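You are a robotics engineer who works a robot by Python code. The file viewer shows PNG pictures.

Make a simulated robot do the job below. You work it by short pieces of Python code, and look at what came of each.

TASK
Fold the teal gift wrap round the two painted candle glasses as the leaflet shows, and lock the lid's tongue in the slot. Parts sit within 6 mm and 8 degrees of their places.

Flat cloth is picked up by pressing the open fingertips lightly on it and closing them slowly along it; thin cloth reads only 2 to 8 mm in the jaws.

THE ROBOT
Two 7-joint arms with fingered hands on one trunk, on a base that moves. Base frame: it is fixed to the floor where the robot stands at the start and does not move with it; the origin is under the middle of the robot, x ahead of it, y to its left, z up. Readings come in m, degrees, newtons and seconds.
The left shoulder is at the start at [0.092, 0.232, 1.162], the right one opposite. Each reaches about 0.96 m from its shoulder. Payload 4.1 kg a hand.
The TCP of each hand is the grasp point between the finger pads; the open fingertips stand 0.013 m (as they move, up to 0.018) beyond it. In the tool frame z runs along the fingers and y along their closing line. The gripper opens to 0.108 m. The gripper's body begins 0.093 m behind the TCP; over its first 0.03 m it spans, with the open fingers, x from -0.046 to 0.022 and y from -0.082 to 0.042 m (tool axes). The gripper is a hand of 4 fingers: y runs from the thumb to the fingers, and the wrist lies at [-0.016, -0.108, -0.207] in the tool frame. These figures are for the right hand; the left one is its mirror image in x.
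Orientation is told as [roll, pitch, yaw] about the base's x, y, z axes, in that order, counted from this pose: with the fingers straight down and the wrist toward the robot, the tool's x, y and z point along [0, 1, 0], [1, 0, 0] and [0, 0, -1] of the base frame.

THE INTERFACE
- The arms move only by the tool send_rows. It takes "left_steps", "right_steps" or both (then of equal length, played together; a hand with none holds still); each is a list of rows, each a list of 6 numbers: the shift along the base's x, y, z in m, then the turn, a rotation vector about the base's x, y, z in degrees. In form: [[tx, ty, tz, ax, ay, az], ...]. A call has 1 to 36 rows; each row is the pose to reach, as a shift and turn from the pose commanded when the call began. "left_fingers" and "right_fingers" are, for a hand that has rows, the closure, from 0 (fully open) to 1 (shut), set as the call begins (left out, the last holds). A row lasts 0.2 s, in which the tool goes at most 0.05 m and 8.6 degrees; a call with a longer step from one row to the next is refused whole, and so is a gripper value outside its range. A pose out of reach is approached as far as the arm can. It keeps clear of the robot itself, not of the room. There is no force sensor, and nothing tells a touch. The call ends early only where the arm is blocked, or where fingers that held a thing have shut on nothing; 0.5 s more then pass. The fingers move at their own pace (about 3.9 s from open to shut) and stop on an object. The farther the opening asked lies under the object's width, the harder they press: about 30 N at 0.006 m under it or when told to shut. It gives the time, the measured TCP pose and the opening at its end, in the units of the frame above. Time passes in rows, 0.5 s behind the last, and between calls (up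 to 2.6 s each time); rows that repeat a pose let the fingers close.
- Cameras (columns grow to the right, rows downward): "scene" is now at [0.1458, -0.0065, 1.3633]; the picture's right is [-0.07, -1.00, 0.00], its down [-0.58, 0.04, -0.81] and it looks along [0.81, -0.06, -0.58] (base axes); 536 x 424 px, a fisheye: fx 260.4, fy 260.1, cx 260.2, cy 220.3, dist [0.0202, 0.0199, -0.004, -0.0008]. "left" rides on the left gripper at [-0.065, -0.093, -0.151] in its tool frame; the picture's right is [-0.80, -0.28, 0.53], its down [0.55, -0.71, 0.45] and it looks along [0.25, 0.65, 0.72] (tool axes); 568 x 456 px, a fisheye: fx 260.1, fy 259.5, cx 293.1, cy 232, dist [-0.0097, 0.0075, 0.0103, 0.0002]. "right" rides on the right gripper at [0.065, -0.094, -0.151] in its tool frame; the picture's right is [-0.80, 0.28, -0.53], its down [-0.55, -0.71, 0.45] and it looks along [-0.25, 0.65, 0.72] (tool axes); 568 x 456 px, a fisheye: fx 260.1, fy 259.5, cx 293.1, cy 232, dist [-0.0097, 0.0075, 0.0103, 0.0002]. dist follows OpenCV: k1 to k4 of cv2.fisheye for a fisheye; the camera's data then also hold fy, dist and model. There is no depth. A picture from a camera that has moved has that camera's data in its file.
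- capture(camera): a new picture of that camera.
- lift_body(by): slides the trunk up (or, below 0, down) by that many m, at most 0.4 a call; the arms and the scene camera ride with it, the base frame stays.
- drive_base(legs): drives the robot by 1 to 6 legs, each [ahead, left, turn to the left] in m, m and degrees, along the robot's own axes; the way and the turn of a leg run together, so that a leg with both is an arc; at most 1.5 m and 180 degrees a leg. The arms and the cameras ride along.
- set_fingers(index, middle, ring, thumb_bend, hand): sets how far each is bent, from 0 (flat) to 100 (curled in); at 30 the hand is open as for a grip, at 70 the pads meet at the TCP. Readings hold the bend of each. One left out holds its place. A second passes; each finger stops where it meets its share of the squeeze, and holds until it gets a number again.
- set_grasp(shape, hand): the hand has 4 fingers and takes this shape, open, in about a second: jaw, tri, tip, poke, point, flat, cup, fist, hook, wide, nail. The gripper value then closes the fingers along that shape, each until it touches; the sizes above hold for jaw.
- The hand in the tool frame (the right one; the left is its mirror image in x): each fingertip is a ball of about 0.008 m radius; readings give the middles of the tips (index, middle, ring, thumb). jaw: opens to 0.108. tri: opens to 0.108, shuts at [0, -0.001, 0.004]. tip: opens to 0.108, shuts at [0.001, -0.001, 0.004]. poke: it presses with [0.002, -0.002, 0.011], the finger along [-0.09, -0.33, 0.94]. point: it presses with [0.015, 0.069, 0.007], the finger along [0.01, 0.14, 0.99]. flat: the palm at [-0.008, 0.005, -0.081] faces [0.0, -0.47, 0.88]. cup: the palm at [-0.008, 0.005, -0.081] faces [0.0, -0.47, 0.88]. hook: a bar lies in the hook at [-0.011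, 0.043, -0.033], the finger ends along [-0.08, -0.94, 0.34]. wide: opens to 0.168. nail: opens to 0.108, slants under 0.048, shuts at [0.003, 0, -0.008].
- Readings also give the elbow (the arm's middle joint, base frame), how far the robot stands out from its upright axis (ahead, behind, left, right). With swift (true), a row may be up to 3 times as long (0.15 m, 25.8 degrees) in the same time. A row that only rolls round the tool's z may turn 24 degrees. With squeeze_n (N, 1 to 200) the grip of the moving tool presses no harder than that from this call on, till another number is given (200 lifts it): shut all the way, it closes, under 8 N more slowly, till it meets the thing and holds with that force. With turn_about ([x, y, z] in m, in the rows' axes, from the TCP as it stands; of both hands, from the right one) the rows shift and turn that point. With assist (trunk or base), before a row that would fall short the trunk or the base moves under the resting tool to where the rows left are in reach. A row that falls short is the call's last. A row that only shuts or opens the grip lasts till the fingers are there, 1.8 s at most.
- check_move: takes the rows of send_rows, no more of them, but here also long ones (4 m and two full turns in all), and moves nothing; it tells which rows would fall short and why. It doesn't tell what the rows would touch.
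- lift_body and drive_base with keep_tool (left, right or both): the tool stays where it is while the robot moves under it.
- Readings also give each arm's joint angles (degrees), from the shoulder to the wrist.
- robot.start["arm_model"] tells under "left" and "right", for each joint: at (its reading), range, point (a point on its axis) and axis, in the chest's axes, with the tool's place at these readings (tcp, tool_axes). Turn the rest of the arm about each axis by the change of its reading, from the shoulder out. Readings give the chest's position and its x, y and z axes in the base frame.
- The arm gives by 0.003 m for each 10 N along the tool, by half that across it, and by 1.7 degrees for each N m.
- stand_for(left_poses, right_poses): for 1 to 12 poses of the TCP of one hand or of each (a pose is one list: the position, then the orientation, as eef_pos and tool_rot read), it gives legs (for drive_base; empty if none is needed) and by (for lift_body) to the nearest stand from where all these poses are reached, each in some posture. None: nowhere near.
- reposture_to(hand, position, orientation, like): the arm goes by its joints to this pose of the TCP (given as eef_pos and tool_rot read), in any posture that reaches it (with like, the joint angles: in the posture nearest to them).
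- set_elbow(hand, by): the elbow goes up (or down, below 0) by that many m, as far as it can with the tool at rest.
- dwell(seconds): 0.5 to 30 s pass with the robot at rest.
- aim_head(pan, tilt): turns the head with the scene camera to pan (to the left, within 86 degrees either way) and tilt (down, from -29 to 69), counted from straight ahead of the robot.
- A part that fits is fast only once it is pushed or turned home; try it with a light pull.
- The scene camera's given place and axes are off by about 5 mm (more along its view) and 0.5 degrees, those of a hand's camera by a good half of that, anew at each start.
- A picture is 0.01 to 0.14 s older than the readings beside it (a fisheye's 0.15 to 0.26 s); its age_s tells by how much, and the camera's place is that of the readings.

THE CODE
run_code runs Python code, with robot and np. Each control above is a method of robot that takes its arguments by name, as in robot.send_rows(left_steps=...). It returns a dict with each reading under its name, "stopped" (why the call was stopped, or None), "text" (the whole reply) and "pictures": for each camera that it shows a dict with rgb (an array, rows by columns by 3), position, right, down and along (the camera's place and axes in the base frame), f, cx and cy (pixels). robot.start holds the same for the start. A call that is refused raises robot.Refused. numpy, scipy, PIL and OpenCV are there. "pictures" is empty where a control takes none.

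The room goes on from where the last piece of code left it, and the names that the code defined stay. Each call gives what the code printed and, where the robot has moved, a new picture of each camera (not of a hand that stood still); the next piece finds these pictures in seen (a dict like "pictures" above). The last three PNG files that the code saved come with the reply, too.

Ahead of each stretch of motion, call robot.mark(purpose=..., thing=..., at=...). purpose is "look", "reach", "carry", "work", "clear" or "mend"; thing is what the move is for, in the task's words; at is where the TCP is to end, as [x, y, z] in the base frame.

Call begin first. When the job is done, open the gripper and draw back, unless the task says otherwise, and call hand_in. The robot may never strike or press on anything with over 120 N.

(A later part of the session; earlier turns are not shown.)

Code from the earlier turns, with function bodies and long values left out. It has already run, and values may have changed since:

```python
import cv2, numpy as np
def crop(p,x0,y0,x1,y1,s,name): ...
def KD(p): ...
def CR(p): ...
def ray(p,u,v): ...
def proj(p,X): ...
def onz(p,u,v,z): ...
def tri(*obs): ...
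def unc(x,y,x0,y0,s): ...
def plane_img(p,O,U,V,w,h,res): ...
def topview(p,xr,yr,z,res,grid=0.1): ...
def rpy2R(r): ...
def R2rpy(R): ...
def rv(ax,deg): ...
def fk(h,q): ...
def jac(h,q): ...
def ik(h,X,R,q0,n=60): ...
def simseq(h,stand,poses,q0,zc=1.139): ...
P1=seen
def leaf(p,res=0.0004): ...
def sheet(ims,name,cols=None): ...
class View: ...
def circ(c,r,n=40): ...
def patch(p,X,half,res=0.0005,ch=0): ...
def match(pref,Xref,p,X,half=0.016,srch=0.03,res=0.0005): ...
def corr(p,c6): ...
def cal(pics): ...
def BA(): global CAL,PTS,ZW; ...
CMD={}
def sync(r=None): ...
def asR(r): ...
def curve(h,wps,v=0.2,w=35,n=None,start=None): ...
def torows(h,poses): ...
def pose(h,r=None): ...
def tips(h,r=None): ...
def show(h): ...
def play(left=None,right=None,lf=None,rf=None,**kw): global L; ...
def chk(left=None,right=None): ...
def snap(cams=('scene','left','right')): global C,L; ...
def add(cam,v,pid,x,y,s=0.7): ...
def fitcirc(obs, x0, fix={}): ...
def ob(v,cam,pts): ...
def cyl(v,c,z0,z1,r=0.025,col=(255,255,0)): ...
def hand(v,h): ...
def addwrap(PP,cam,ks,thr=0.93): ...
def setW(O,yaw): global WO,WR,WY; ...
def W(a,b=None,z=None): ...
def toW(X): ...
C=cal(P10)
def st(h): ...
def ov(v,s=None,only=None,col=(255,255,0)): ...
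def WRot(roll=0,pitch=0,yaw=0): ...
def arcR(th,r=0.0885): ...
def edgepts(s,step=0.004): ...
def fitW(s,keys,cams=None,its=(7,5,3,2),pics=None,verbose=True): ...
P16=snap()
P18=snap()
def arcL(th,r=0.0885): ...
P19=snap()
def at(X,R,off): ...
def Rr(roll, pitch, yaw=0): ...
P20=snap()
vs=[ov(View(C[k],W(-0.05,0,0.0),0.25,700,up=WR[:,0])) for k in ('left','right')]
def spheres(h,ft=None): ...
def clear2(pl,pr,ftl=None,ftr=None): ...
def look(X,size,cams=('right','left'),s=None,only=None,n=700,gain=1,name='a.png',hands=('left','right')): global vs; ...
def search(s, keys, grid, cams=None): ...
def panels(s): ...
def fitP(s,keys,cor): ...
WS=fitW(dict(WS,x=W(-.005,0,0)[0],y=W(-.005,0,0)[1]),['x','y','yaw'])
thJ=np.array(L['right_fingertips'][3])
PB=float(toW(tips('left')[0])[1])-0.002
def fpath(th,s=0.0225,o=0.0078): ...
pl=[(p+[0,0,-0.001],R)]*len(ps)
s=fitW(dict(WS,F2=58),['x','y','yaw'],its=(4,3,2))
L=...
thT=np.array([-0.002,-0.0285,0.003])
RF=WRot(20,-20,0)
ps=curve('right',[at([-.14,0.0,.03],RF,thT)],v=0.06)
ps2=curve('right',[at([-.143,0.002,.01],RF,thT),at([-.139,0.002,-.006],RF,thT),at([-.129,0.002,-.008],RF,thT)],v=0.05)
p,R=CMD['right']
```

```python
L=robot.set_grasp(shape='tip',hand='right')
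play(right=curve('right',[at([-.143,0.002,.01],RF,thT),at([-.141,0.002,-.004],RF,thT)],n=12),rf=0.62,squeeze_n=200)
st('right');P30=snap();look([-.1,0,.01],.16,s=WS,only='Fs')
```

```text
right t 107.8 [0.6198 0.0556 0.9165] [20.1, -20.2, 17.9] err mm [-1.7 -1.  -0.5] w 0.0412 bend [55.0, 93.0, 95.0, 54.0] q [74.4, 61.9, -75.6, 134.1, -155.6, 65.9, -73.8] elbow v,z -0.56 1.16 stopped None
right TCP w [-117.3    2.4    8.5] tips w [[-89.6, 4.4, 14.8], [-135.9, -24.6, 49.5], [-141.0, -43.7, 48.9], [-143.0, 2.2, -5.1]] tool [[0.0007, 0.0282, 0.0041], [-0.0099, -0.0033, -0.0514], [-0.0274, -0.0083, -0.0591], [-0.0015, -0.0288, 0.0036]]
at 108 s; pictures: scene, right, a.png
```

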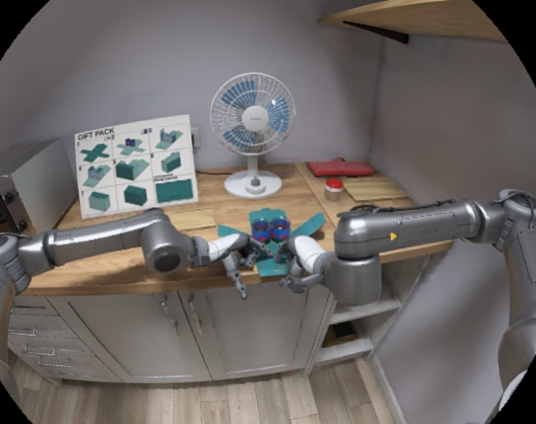

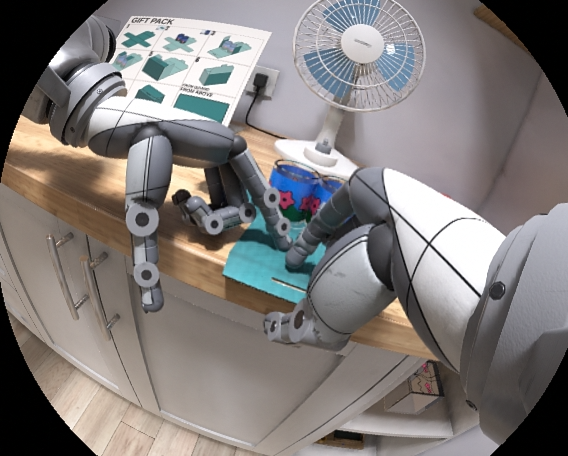

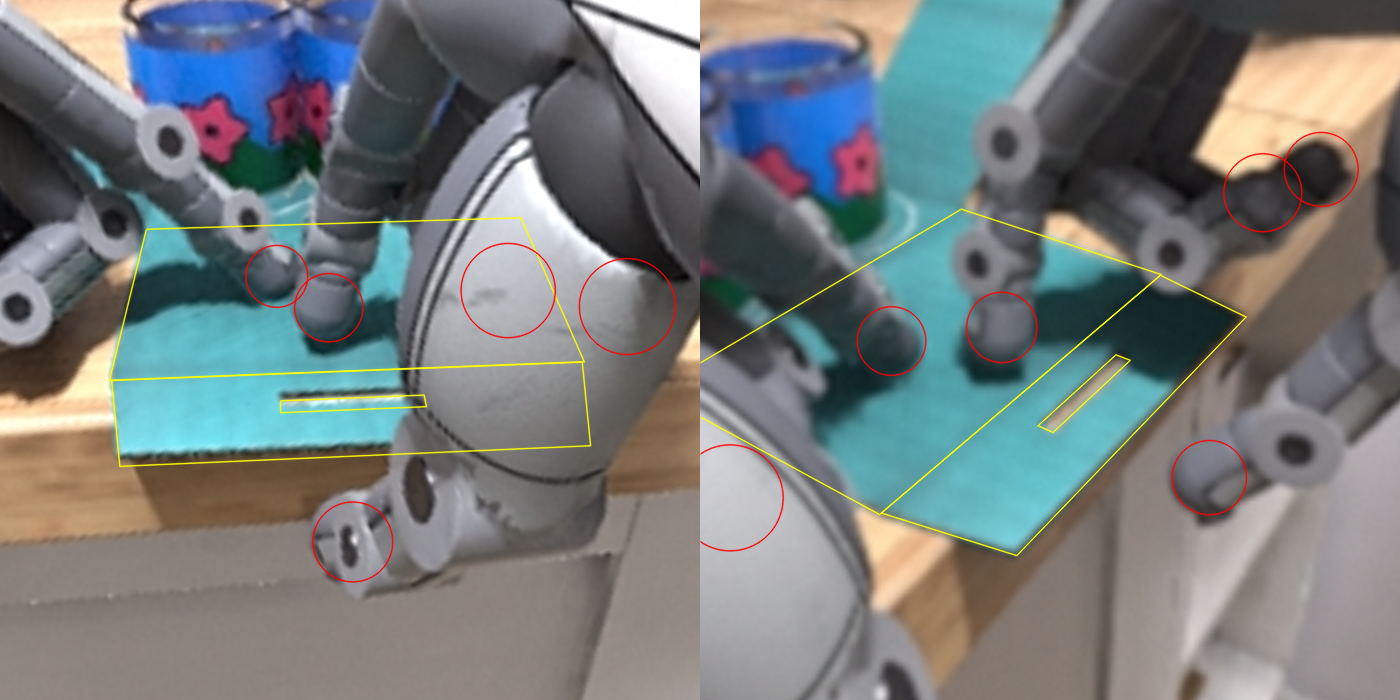

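```python
p,R=CMD['right'];CMD['right']=(p+[-0.0015,-0.0005,-0.0005],R)
thT=np.array([-0.0015,-0.0288,0.0036]);PB=0.002
def fpath(th,s=0.022,o=0.007,R=None):
    t=np.radians(th);return at([-0.0982-s*np.cos(t)-o*np.sin(t),PB,0.0025+s*np.sin(t)-o*np.cos(t)],RF if R is None else R,thT)
ps=[at([-.137,PB,-.0065],RF,thT),at([-.130,PB,-.0065],RF,thT),at([-.125,PB,-.005],RF,thT),at([-.123,PB,.0],RF,thT),fpath(25,.023),fpath(38),fpath(52),fpath(62)]
robot.mark(purpose='work',thing='slotted front flap of the gift wrap',at=list(fpath(145)[0]))
if chk(right=ps):play(right=ps)
st('left');st('right');P31=snap();s=fitW(dict(WS,F2=58),['x','y','yaw'],its=(4,3,2))
look([-.085,0,.01],.16,s=s,only='Fs',hands=())
```

```text
right t 109.9 [0.6461 0.0629 0.9397] [20.0, -20.1, 18.0] err mm [-0.7 -1.2 -0.4] w 0.0401 bend [54.0, 93.0, 95.0, 56.0] q [77.6, 62.5, -74.8, 129.4, -150.5, 62.0, -76.9] elbow v,z -0.56 1.18 stopped None
left TCP w [-112.7   51.8   -0.9] tips w [[-66.7, 17.1, 9.4], [-102.2, 88.5, 34.5], [-94.0, 105.9, 32.1], [-158.8, 88.7, -20.3]] tool [[-0.0006, 0.0584, 0.004], [0.01, -0.0036, -0.051], [0.0268, -0.0071, -0.06], [0.0069, -0.0617, 0.0021]]
right TCP w [-90.1   1.2  31.7] tips w [[-62.4, 2.7, 37.9], [-108.5, -25.7, 72.7], [-113.6, -44.8, 72.2], [-115.8, 1.0, 18.1]] tool [[0.0001, 0.0281, 0.0039], [-0.0099, -0.0033, -0.0514], [-0.0274, -0.0083, -0.0591], [-0.0015, -0.0288, 0.0036]]
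{'x': 0.7305, 'y': 0.0893, 'yaw': 17.7} med res 0.40 {'R1': 9, 'R2': 22, 'L1': 12, 'L2': 17, 'F1': 57, 'F2': 39, 'slot': 2, 'B1': 5, 'B2': 44, 'B3': 5}
at 110 s; pictures: scene, right, a.png
```

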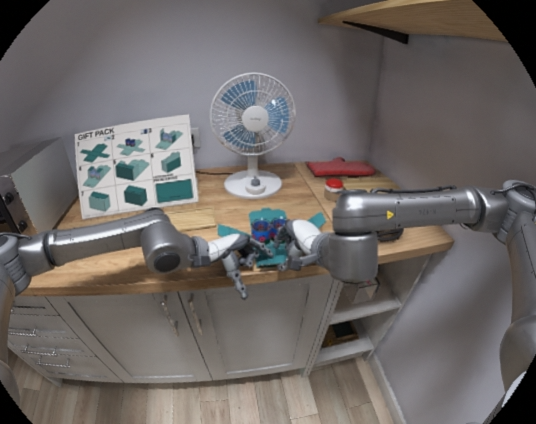

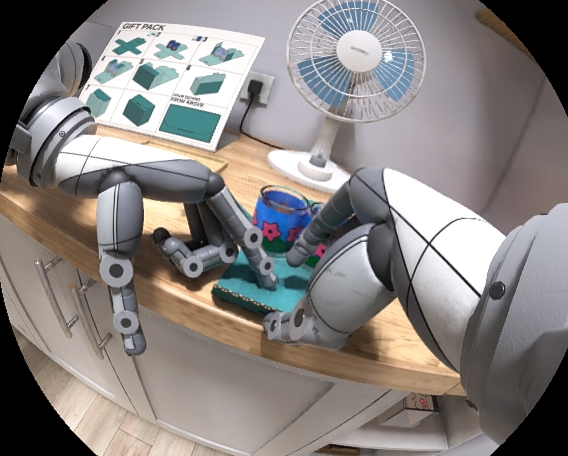

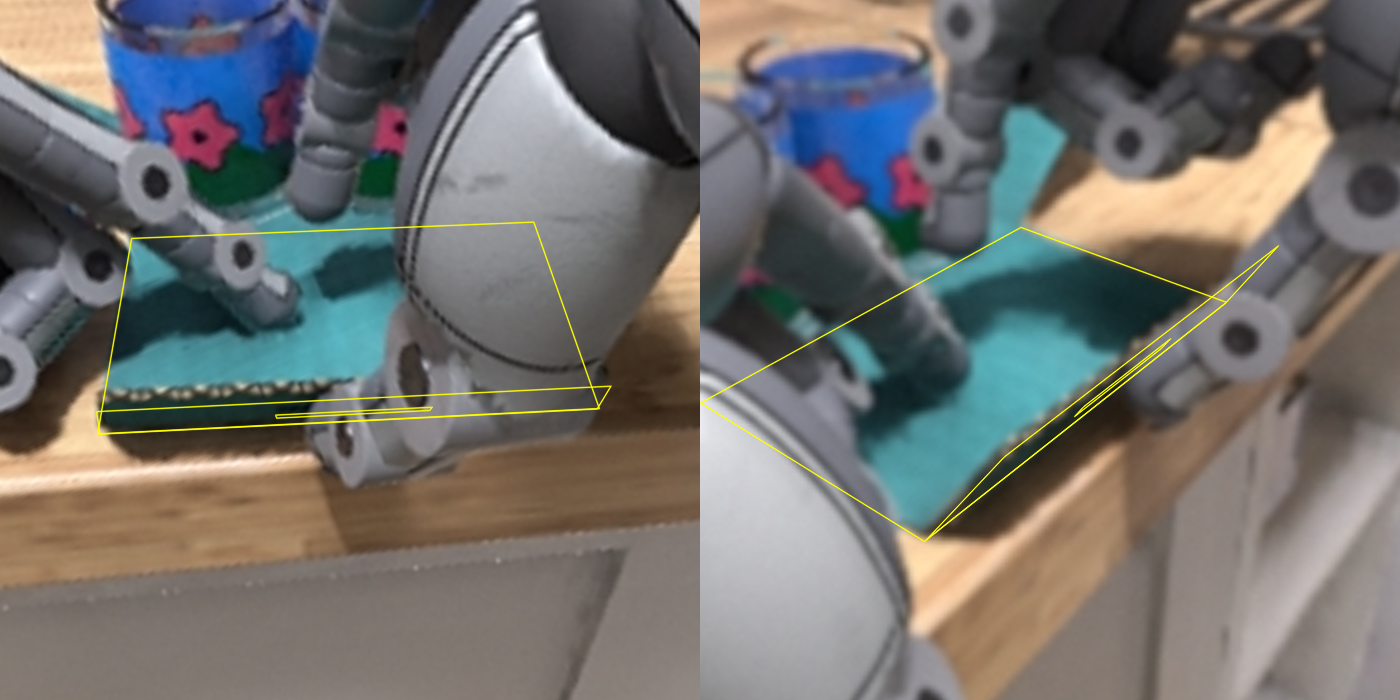

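```python
ps=[fpath(74),fpath(90),fpath(106,.0215,.0075,WRot(20,-22)),fpath(122,.022,.008,WRot(20,-24)),fpath(135,.0225,.0085,WRot(20,-26)),fpath(141,.023,.009,WRot(20,-27))]
if chk(right=ps):play(right=ps)
st('left');st('right');P32=snap();s=fitW(dict(WS,F2=141),['x','y','yaw'],its=(3,2))
look([-.085,0,.01],.16,s=s,only='Fs',hands=(),gain=1.3)
```

```text
right t 113.7 [0.6733 0.0714 0.9489] [19.8, -26.9, 18.3] err mm [ 0.9 -1.   0.4] w 0.0417 bend [54.0, 93.0, 95.0, 54.0] q [75.8, 61.9, -73.9, 128.3, -158.6, 61.3, -76.6] elbow v,z -0.56 1.17 stopped None
left TCP w [-112.8   52.    -1.1] tips w [[-66.5, 16.8, 9.0], [-102.2, 88.7, 34.3], [-94.0, 106.1, 31.9], [-158.8, 88.9, -20.5]] tool [[-0.0007, 0.0588, 0.0044], [0.01, -0.0036, -0.051], [0.0268, -0.0071, -0.06], [0.0069, -0.0617, 0.0021]]
right TCP w [-61.6   1.   40.9] tips w [[-34.9, 2.6, 50.4], [-84.7, -25.9, 79.5], [-89.6, -45.0, 78.5], [-88.7, -0.7, 22.8]] tool [[0.0001, 0.0281, 0.0039], [-0.0099, -0.0033, -0.0514], [-0.0274, -0.0083, -0.0591], [-0.0027, -0.0324, 0.0031]]
{'x': 0.7329, 'y': 0.0911, 'yaw': 19.1} med res 0.28 {'R2': 24, 'L1': 12, 'L2': 17, 'F1': 102, 'F2': 81, 'B1': 5, 'B2': 37, 'B3': 5, 'R1': 13, 'slot': 2, 'base': 1}
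at 114 s; pictures: scene, right, a.png
```

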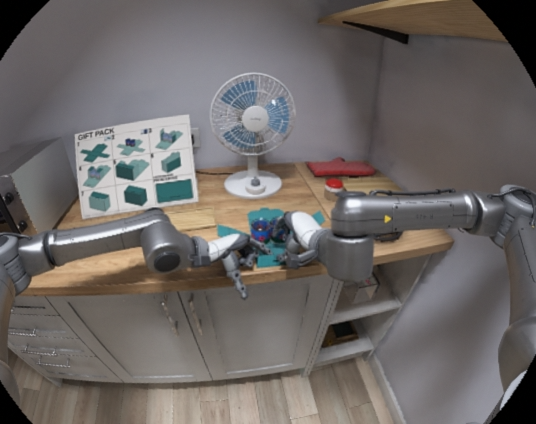

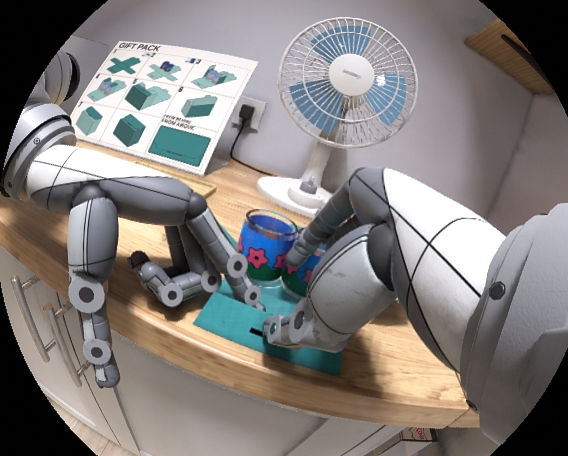

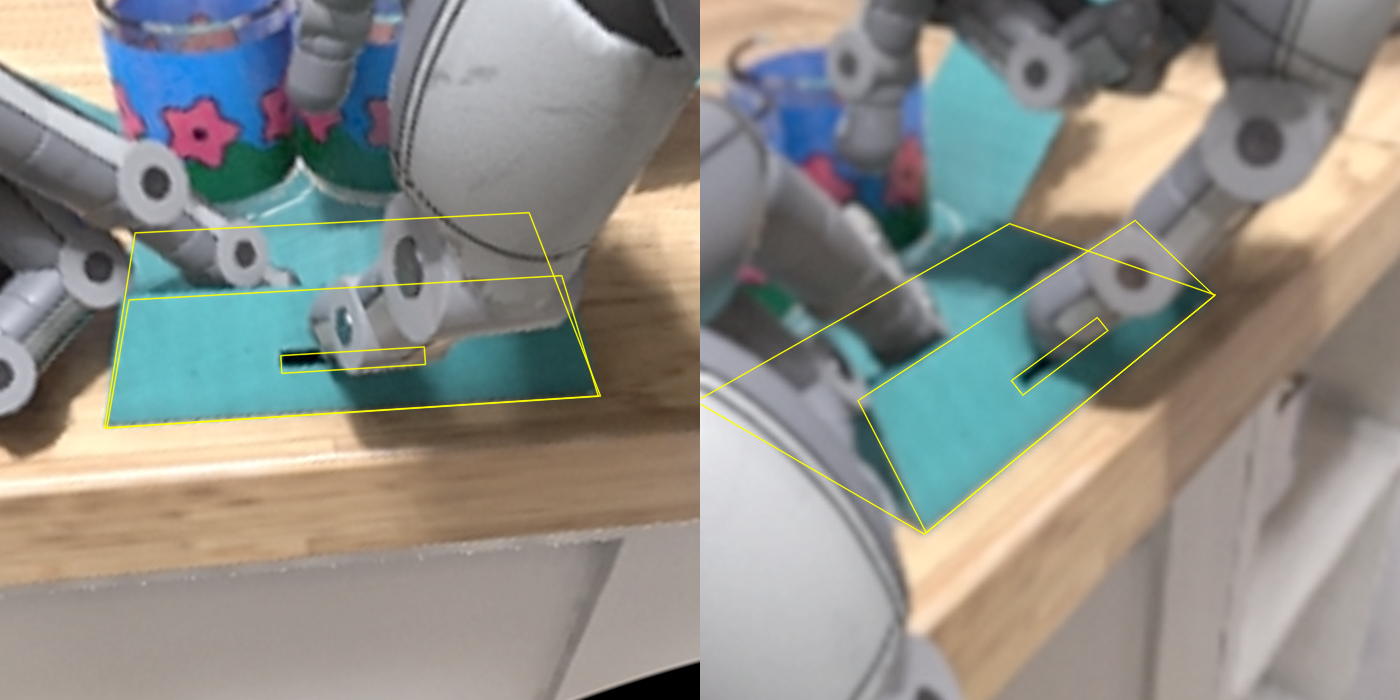

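```python
sA=fitP(s,['F2'],[(vs[1],'F2',2,(160,398)),(vs[0],'F2',2,(127,296)),(vs[1],'F2',1,(435,220))])
WS=dict(s);setW([WS['x'],WS['y'],0.908],WS['yaw'])
ps=curve('right',[at([-.105,PB,.025],WRot(20,-20),thT),at([-.128,-0.004,.027],WRot(20,-18),thT)],v=0.05)
robot.mark(purpose='clear',thing='slotted front flap of the gift wrap',at=list(ps[-1][0]))
play(right=ps);st('right')
P33=snap()
look([-.085,0,.01],.16,s=dict(WS,F2=88),only='Fs',hands=(),gain=1.3)
```

```text
{'F2': 139.5378} [-0.3  0.1  0.2  0.7  0.3 -0.3]
right t 115.3 [0.6386 0.0526 0.9497] [20.2, -18.2, 19.3] err mm [ 0.7 -1.5  2.1] w 0.0396 bend [54.0, 93.0, 95.0, 55.0] q [79.4, 65.5, -75.6, 130.3, -146.3, 58.9, -78.3] elbow v,z -0.57 1.19 stopped None
right TCP w [-101.7   -5.5   41.7] tips w [[-73.9, -4.0, 47.0], [-118.7, -32.6, 83.2], [-123.8, -51.7, 82.8], [-127.2, -6.4, 29.6]] tool [[0.0001, 0.0281, 0.0039], [-0.0099, -0.0033, -0.0514], [-0.0274, -0.0083, -0.0591], [-0.002, -0.028, 0.003]]
at 115 s; pictures: scene, right, a.png
```

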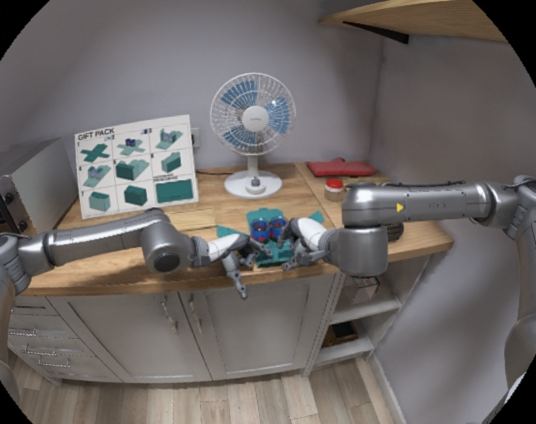

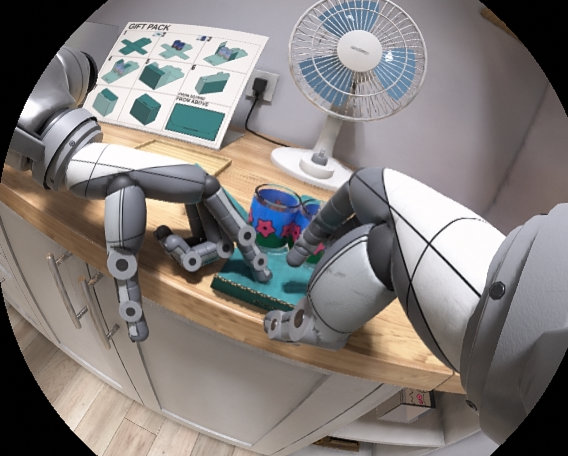

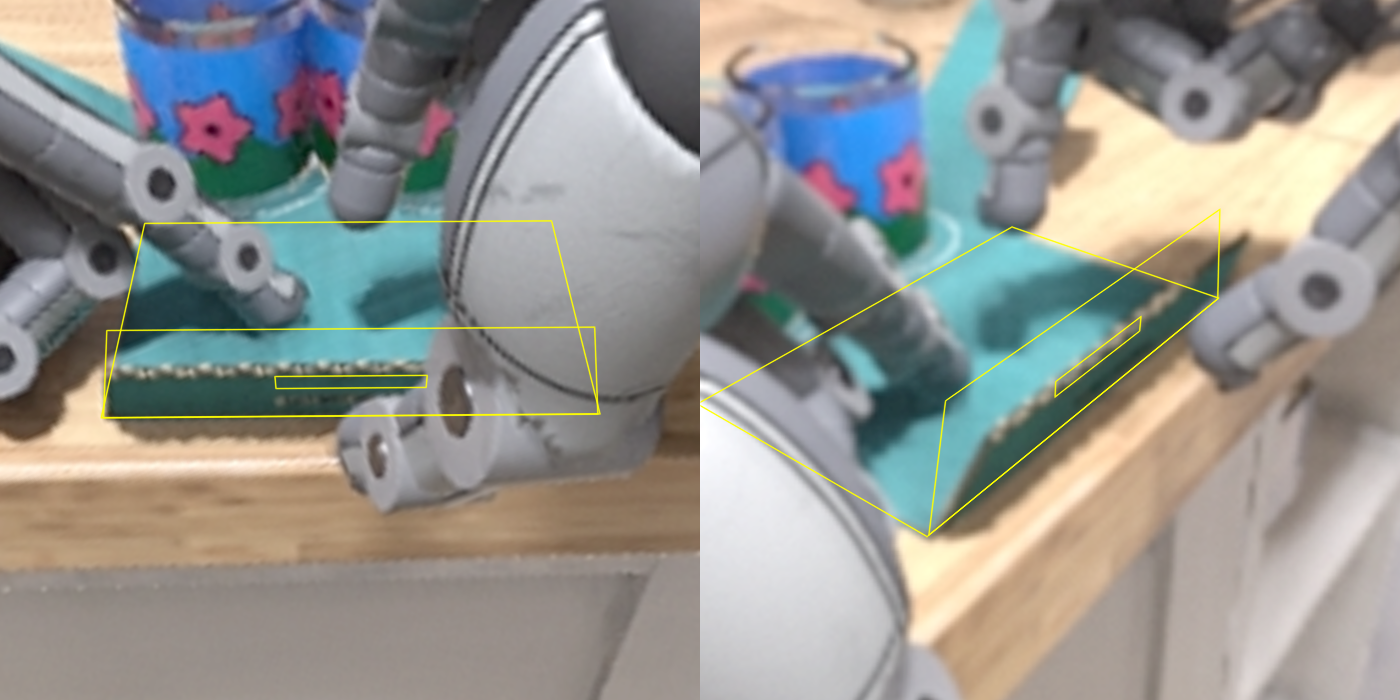

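```python
sB=fitP(dict(WS,F2=65),['F2'],[(vs[1],'F2',2,(286,440)),(vs[0],'F2',2,(108,373)),(vs[1],'F2',1,(550,230))])
print(L['time_s'])
```

```text
{'F2': 67.466} [ 0.5 -2.2 -1.8 -0.   1.1 -0.5]
115.3
at 115 s; pictures: none, as the robot has not moved
```

```python
p,R=CMD['left'];d=WR@[0.013,-0.002,0]
pl=curve('left',[(p+[0,0,0.009],None),(p+d+[0,0,0.009],None),(p+d,None)],n=8)
thT2=np.array([-0.0005,-0.019,0.0035]);PB=-0.001
pr_=curve('right',[at([-.120,PB,.021],RF,thT2)],n=8)
robot.mark(purpose='work',thing='slotted front flap of the gift wrap',at=list(at([-.079,PB,.016],WRot(20,-25),thT2)[0]))
play(pl,pr_,rf=0.8);st('left');st('right')
thT=np.array(L['right_fingertips'][3])
ps=[fpath(72),fpath(90),fpath(108,.0215,.0075,WRot(20,-21)),fpath(126,.022,.008,WRot(20,-22)),fpath(143,.0225,.0085,WRot(20,-23)),fpath(158,.0225,.0095,WRot(20,-24)),fpath(168,.0225,.0102,WRot(20,-24)),fpath(174,.0225,.0105,WRot(20,-24))]
clear2([CMD['left']],ps)
if abs(thT[1]+0.019)<0.003 and chk(right=ps):play(right=ps)
st('left');st('right');P34=snap();s=fitW(dict(WS,F2=170),['x','y','yaw'],its=(3,2))
look([-.085,0,.01],.16,s=s,only='Fs',hands=(),gain=1.3)
```

```text
left t 117.5 [0.6194 0.1054 0.9082] [-33.2, -13.3, -16.6] err mm [-0.9  1.2  5.9] w 0.0993 bend [35.0, 93.0, 95.0, 32.0] q [66.6, 52.8, -71.5, 103.5, -102.3, 23.5, -139.0] elbow v,z 0.38 1.09 stopped None
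right t 117.5 [0.6346 0.0553 0.9387] [20.0, -20.0, 18.5] err mm [-1.3  0.  -0. ] w 0.0221 bend [60.0, 93.0, 95.0, 62.0] q [77.5, 63.8, -75.3, 131.7, -150.9, 62.2, -76.2] elbow v,z -0.56 1.18 stopped None
left TCP w [-102.5   50.7    0.2] tips w [[-62.4, 15.5, 9.2], [-91.1, 87.2, 35.6], [-82.5, 104.4, 33.1], [-147.5, 88.8, -19.4]] tool [[-0.0024, 0.0538, 0.0057], [0.01, -0.0036, -0.051], [0.0268, -0.0071, -0.06], [0.0069, -0.0617, 0.0021]]
right TCP w [-104.6   -1.6   30.7] tips w [[-84.7, 0.1, 33.2], [-123.6, -28.2, 71.5], [-129.0, -47.4, 72.3], [-121.6, -1.6, 21.0]] tool [[0.0003, 0.0195, 0.0048], [-0.0099, -0.0037, -0.0512], [-0.0271, -0.0082, -0.0602], [-0.0013, -0.0193, 0.003]]
hand-hand clearance (0.007, 7, 'f0', 'thumb')
right t 119.6 [0.6729 0.0685 0.9374] [20.1, -23.7, 19.7] err mm [-3.  -2.   3.3] w 0.0223 bend [60.0, 93.0, 95.0, 61.0] q [76.1, 62.4, -75.3, 125.9, -155.4, 57.1, -78.1] elbow v,z -0.56 1.17 stopped None
left TCP w [-101.1   49.8    0.2] tips w [[-55.9, 15.5, 9.7], [-89.6, 86.2, 35.6], [-80.9, 103.4, 33.2], [-146.1, 88.0, -19.3]] tool [[0.0009, 0.0574, 0.0038], [0.01, -0.0036, -0.051], [0.0268, -0.0071, -0.06], [0.0069, -0.0617, 0.0021]]
right TCP w [-64.1  -1.7  29.4] tips w [[-44.5, 0.4, 33.2], [-85.1, -28.8, 68.8], [-90.1, -48.1, 69.3], [-80.4, -2.1, 18.7]] tool [[0.0003, 0.0195, 0.0048], [-0.0099, -0.0037, -0.0512], [-0.0271, -0.0082, -0.0602], [-0.0013, -0.0193, 0.003]]
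{'x': 0.7418, 'y': 0.0963, 'yaw': 22.8} med res 0.31 {'R2': 20, 'L1': 3, 'L2': 15, 'F1': 93, 'F2': 67, 'B1': 14, 'B2': 39, 'B3': 4, 'R1': 6, 'slot': 1}
at 120 s; pictures: scene, right, left, a.png
```

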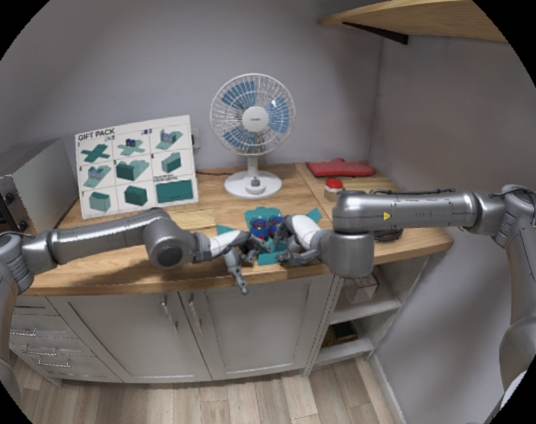

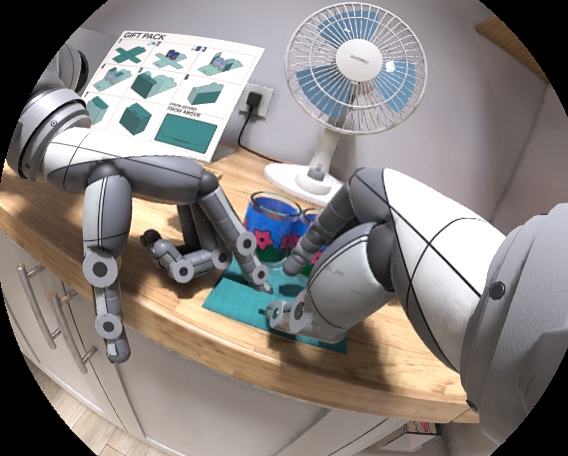

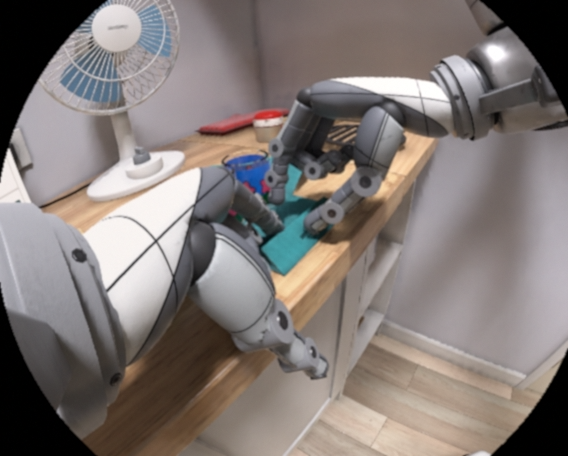

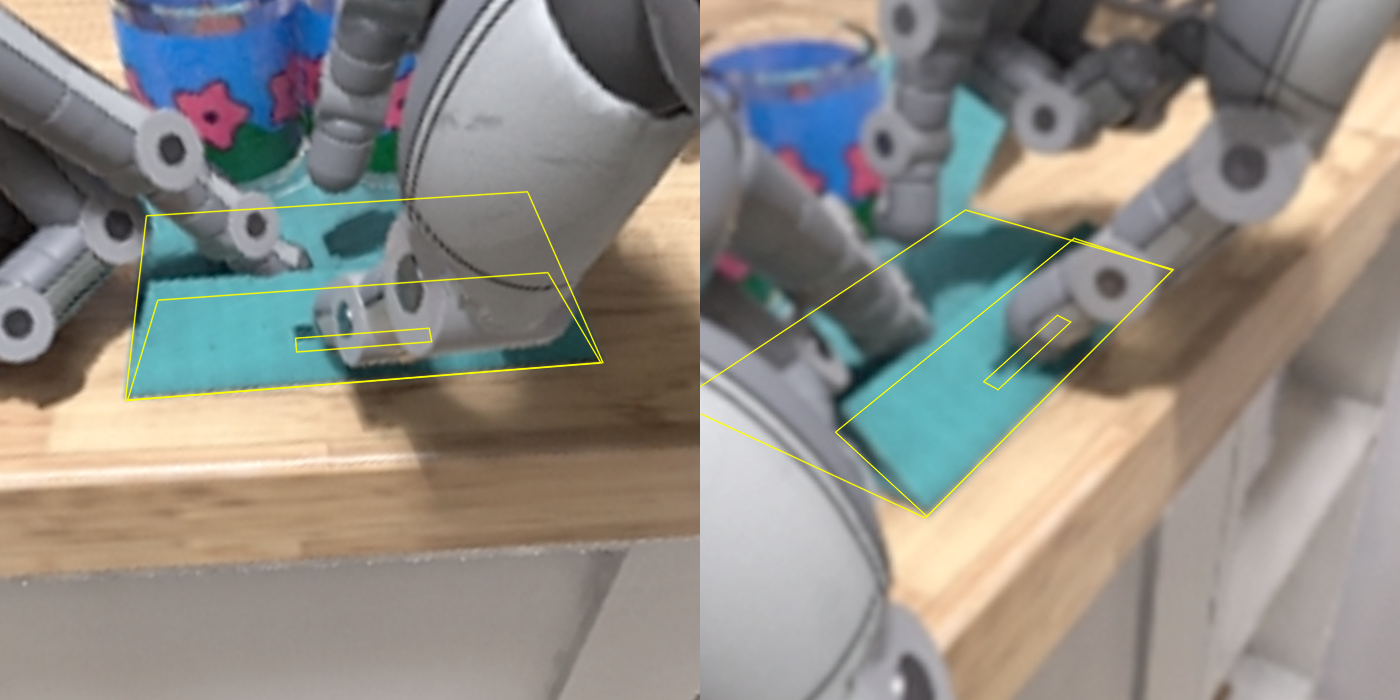

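```python
sA=fitP(s,['F2'],[(vs[1],'F2',2,(142,407)),(vs[0],'F2',2,(150,282))])
WS=dict(s);setW([WS['x'],WS['y'],0.908],WS['yaw'])
L=robot.dwell(seconds=6);st('right')
P35=snap();look([-.085,0,.01],.14,s=sA,only='Fs',hands=(),gain=1.3,name='b.png')
p,R=CMD['right']
ps=curve('right',[(p+WR@[-0.004,0,0.009],None),(p+WR@[-0.018,0,0.016],None),(p+WR@[-0.04,-0.004,0.022],None)],v=0.04)
robot.mark(purpose='clear',thing='slotted front flap of the gift wrap',at=list(ps[-1][0]))
play(right=ps);st('right');st('left')
P36=snap();s=fitW(dict(WS,F2=78),['x','y','yaw'],its=(3,2))
look([-.085,0,.01],.16,s=s,only='Fs',hands=(),gain=1.3)
```

```text
{'F2': 152.9722} [-0.5 -0.3  0.2  0.1]
right TCP w [-71.4   1.5  28.3] tips w [[-51.7, 2.3, 32.2], [-94.5, -24.1, 67.6], [-100.7, -43.0, 68.1], [-87.0, 1.9, 17.7]] tool [[0.0003, 0.0195, 0.0048], [-0.0099, -0.0037, -0.0512], [-0.0271, -0.0082, -0.0602], [-0.0015, -0.0186, 0.003]]
right t 129.8 [0.6389 0.0509 0.9574] [20.0, -24.3, 19.5] err mm [-1.6 -0.4  1.3] w 0.0223 bend [60.0, 93.0, 95.0, 61.0] q [77.4, 65.9, -74.4, 133.8, -154.3, 61.8, -75.9] elbow v,z -0.57 1.18 stopped None
right TCP w [-112.5   -2.    49.4] tips w [[-92.8, -1.2, 53.4], [-135.7, -27.5, 88.6], [-142.0, -46.4, 89.1], [-129.4, -0.9, 38.5]] tool [[0.0003, 0.0195, 0.0048], [-0.0099, -0.0037, -0.0512], [-0.0271, -0.0082, -0.0602], [-0.0009, -0.0199, 0.0028]]
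left TCP w [-107.4   55.4    0.5] tips w [[-65.6, 18.6, 10.2], [-93.8, 91.1, 35.9], [-84.1, 107.7, 33.5], [-149.9, 96.2, -19.1]] tool [[0.0002, 0.0564, 0.0039], [0.01, -0.0036, -0.051], [0.0268, -0.0071, -0.06], [0.0069, -0.0617, 0.0021]]
{'x': 0.7415, 'y': 0.0967, 'yaw': 22.4} med res 0.40 {'R1': 13, 'R2': 31, 'L1': 3, 'L2': 15, 'F1': 82, 'F2': 58, 'slot': 4, 'B1': 14, 'B2': 38, 'B3': 5, 'base': 1}
at 130 s; pictures: scene, right, b.png, a.png
```

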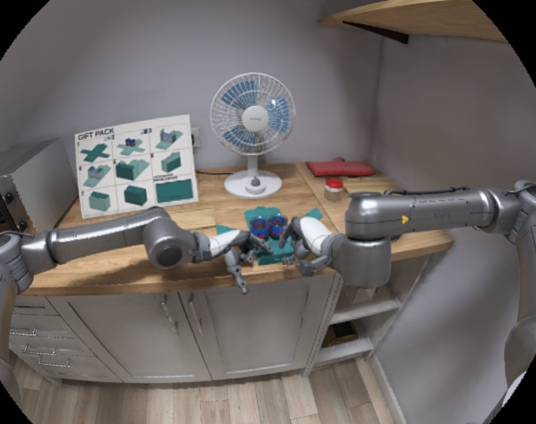

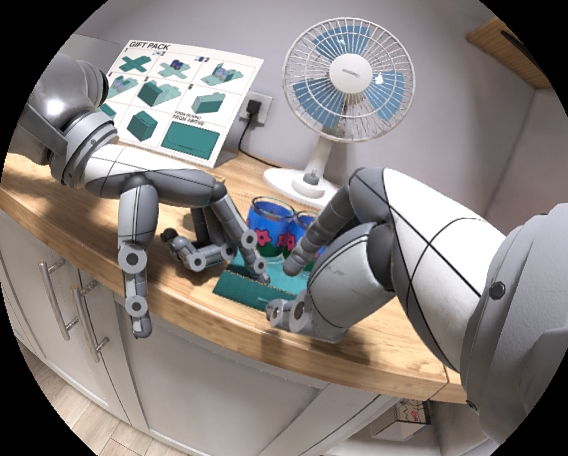

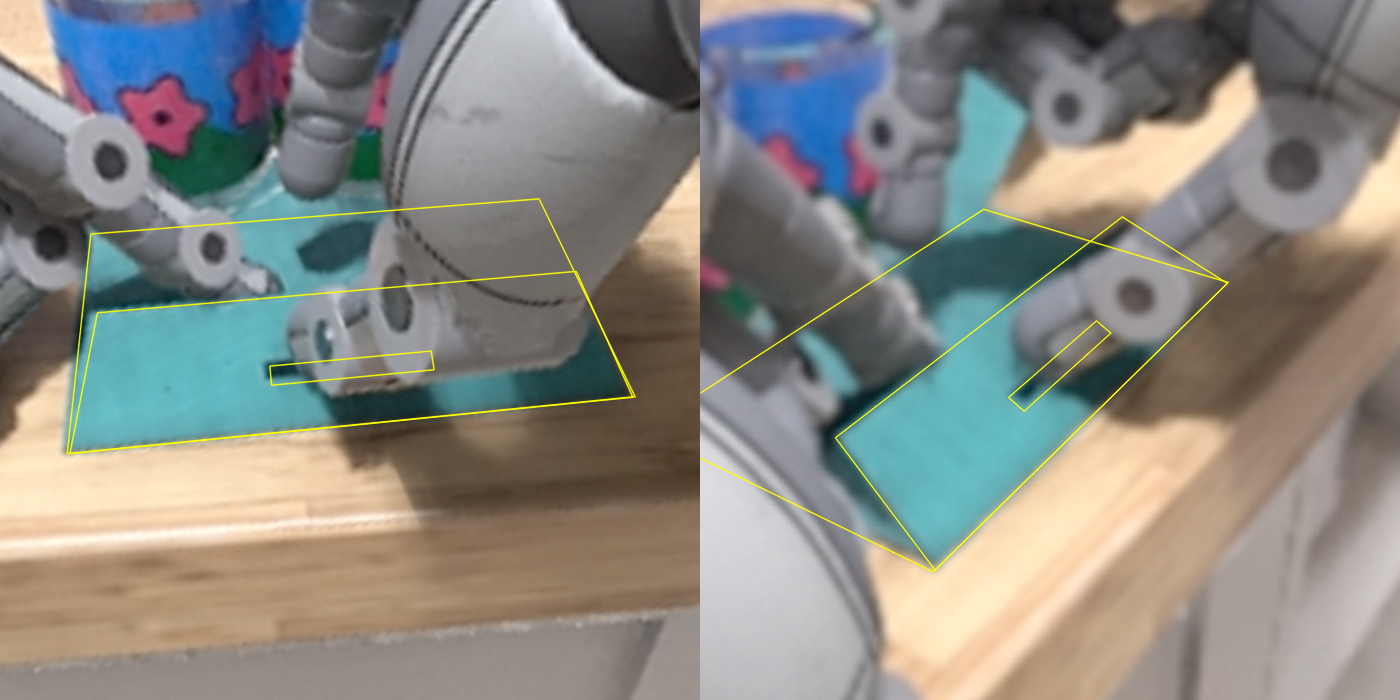

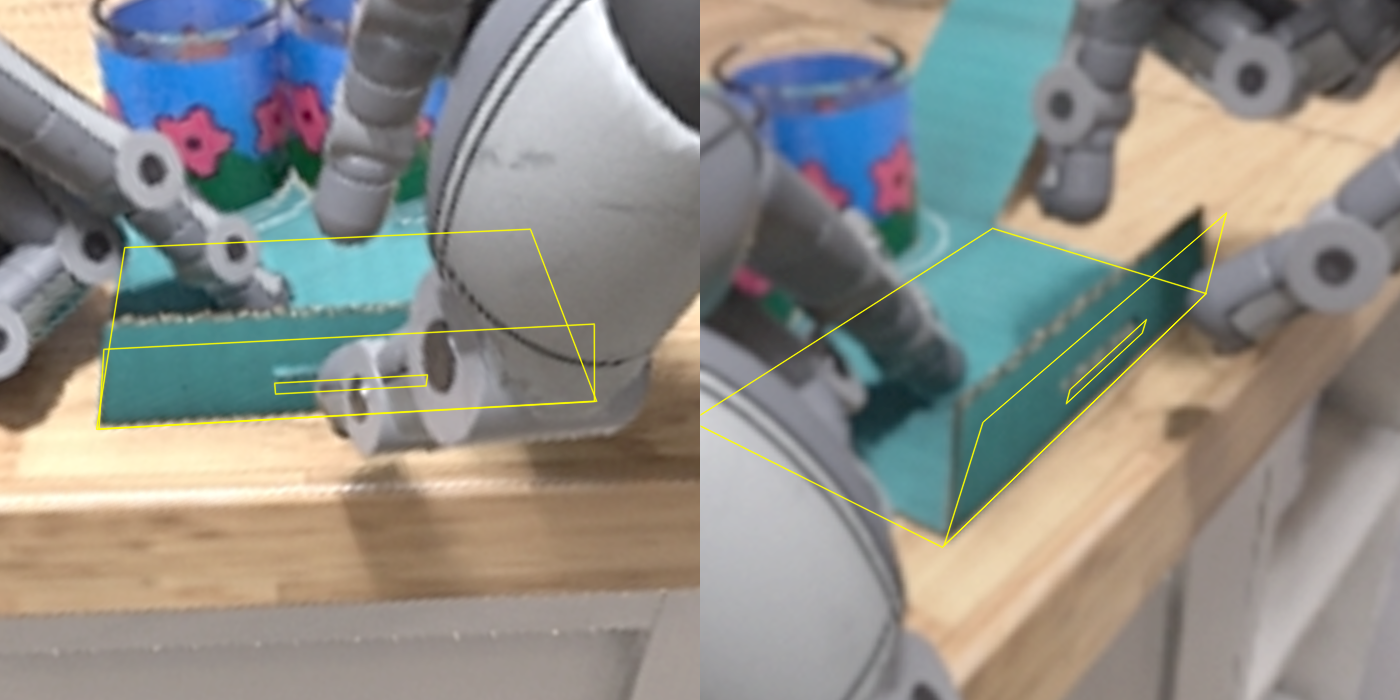

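```python
WS=fitP(dict(s,F2=90),['F2'],[(vs[1],'F2',2,(259,404)),(vs[0],'F2',2,(105,324)),(vs[1],'F2',1,(501,205))]);setW([WS['x'],WS['y'],0.908],WS['yaw'])
c20=cal(P20);c18=cal(P18);c1=cal(P1);c19=cal(P19);c16=cal(P16)
hub=tri((c1['right'],214,78),(c1['left'],388,52),(c19['left'],138,65),(c16['right'],447,51),(c20['left'],166,48),(C['right'],352,75));print('hub',toW(hub[0]),hub[1])
# fan outline: rim circle
print('fan foot',[np.round(toW(onz(c1['right'],*uv,0.915)),3) for uv in [(148,170),(165,195),(195,203),(222,195),(237,172)]])
for k in C:print(k,np.round(toW(C[k]['position']),3))
v1=View(c1['right'],hub[0],0.42,700);v2=View(c1['left'],hub[0],0.42,700)
nf=rv([0,0,1],24)@[1,0,0];tf=np.cross([0,0,1],nf);a=np.linspace(0,2*np.pi,50)
for v in (v1,v2):
    for dd,rr_ in ((0,0.036),(0.015,0.09),(0.05,0.137)):v.line(hub[0]+nf*dd+rr_*(np.cos(a)[:,None]*tf+np.sin(a)[:,None]*np.array([0,0,1])))
sheet([v1.im,v2.im],'a.png')
```

```text
{'F2': 90.7922} [-1.2  0.7  0.3  0.6  0.4 -0.2]
hub [0.2317 0.0007 0.2623] [1.8, 3.1, 0.9, 2.2, 5.8, 2.1]
fan foot [array([0.229, 0.067, 0.007]), array([0.195, 0.005, 0.007]), array([ 0.212, -0.057,  0.007]), array([ 0.264, -0.099,  0.007]), array([ 0.349, -0.105,  0.007])]
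scene [-0.527  0.134  0.446]
left [-0.188  0.157  0.135]
right [-0.261  0.013  0.161]
at 130 s; pictures: a.png
```

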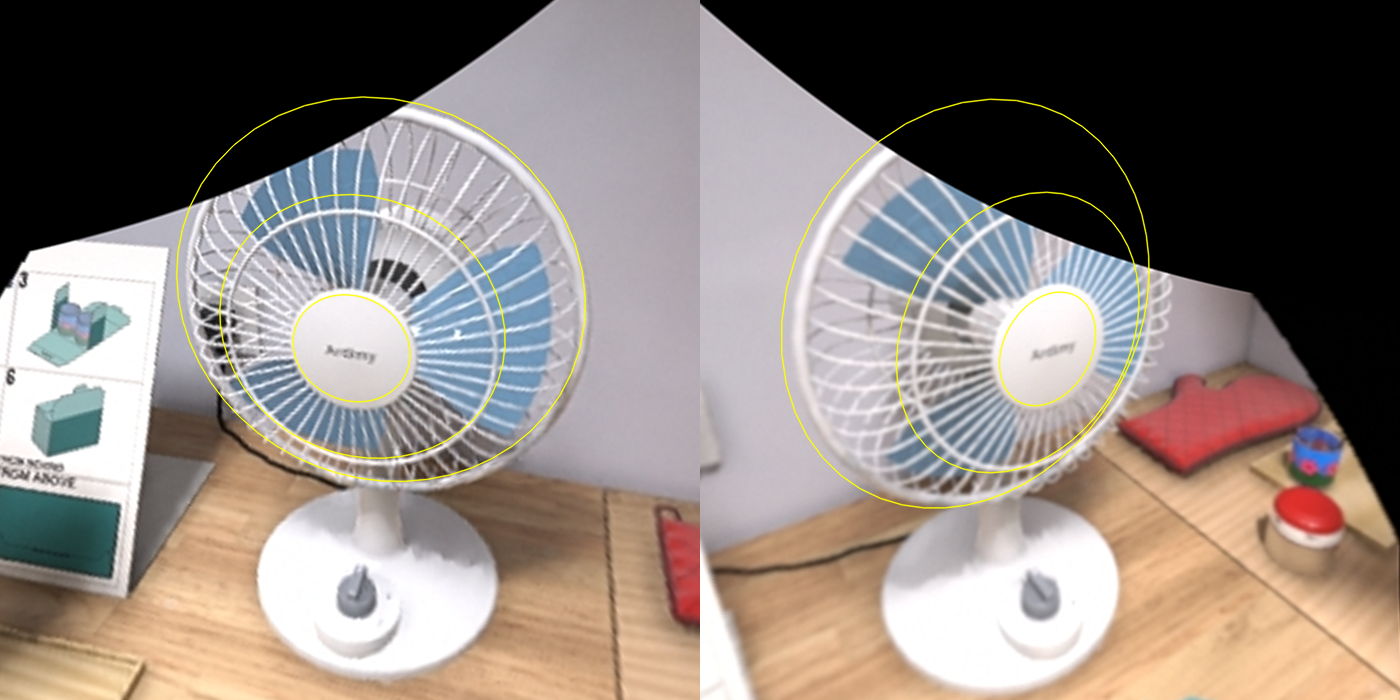

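```python
ixN=np.array([-0.0008,0.0325,-0.0076]);RB=WRot(0,8,0)
robot.mark(purpose='reach',thing="lid's tongue",at=list(at([.146,.003,.012],RB,ixN)[0]))
L=robot.set_grasp(shape='nail',hand='right')
pr_=curve('right',[(W(-.09,-.01,.10),WRot(18,-15)),(W(0.06,-.01,.115),WRot(5,3)),at([.142,.003,.07],RB,ixN),at([.146,.003,.04],RB,ixN)],n=20)
p,R=CMD['left'];pl=curve('left',[(p+WR@[-0.024,0,0],None)],n=14);pl+=[pl[-1]]*6
clear2(pl,pr_);print([np.round(toW(q[0])*1000).tolist() for q in pr_])
if chk(pl,pr_):play(pl,pr_,rf=0.56)
st('left');st('right');P37=snap();s=fitW(dict(WS,x=W(-.018,0,0)[0],y=W(-.018,0,0)[1]),['x','y','yaw'])
look([.11,0,.01],.18,s=s,only='B',cams=('right','scene'))
```

```text
hand-hand clearance (0.031, 0, 'f0', 'f0')
[[-109.0, -4.0, 56.0], [-105.0, -6.0, 73.0], [-99.0, -7.0, 88.0], [-91.0, -10.0, 100.0], [-79.0, -12.0, 103.0], [-63.0, -14.0, 107.0], [-46.0, -15.0, 109.0], [-29.0, -15.0, 111.0], [-13.0, -15.0, 112.0], [4.0, -15.0, 113.0], [21.0, -14.0, 114.0], [38.0, -13.0, 115.0], [54.0, -11.0, 115.0], [71.0, -8.0, 112.0], [84.0, -4.0, 103.0], [95.0, -0.0, 92.0], [105.0, 3.0, 78.0], [110.0, 4.0, 62.0], [112.0, 4.0, 45.0], [113.0, 4.0, 37.0]]
left t 135.9 [0.6007 0.0976 0.9076] [-33.3, -13.2, -16.5] err mm [2.6 2.5 5.3] w 0.099 bend [33.0, 93.0, 95.0, 32.0] q [65.5, 53.2, -69.4, 108.3, -110.5, 26.4, -130.3] elbow v,z 0.39 1.09 stopped None
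right t 135.9 [0.8441 0.1428 0.9445] [0.4, 8.2, 22.6] err mm [-0.2 -0.4 -0.5] w 0.0476 bend [59.0, 93.0, 95.0, 31.0] q [92.5, 33.6, -84.8, 52.5, -93.3, 60.6, -146.3] elbow v,z -0.38 1.20 stopped None
left TCP w [-129.8   54.4   -0.4] tips w [[-87.8, 17.9, 9.5], [-116.3, 90.3, 34.9], [-106.7, 106.9, 32.5], [-172.7, 94.9, -19.9]] tool [[0.0, 0.0564, 0.0037], [0.01, -0.0036, -0.051], [0.0268, -0.0071, -0.06], [0.0069, -0.0617, 0.0021]]
right TCP w [112.5   3.5  36.5] tips w [[144.3, 3.8, 39.8], [116.1, -6.8, 87.6], [113.0, -24.0, 97.1], [82.1, 1.0, 49.9]] tool [[0.0003, 0.031, -0.0078], [-0.0099, -0.0037, -0.0512], [-0.0271, -0.0082, -0.0602], [-0.0023, -0.032, -0.0089]]
{'x': 0.7228, 'y': 0.0892, 'yaw': 23.5} med res 0.28 {'R1': 65, 'R2': 44, 'L1': 26, 'L2': 21, 'F1': 91, 'F2': 75, 'B1': 45, 'B2': 51, 'B3': 9, 'base': 1}
at 136 s; pictures: scene, right, left, a.png
```

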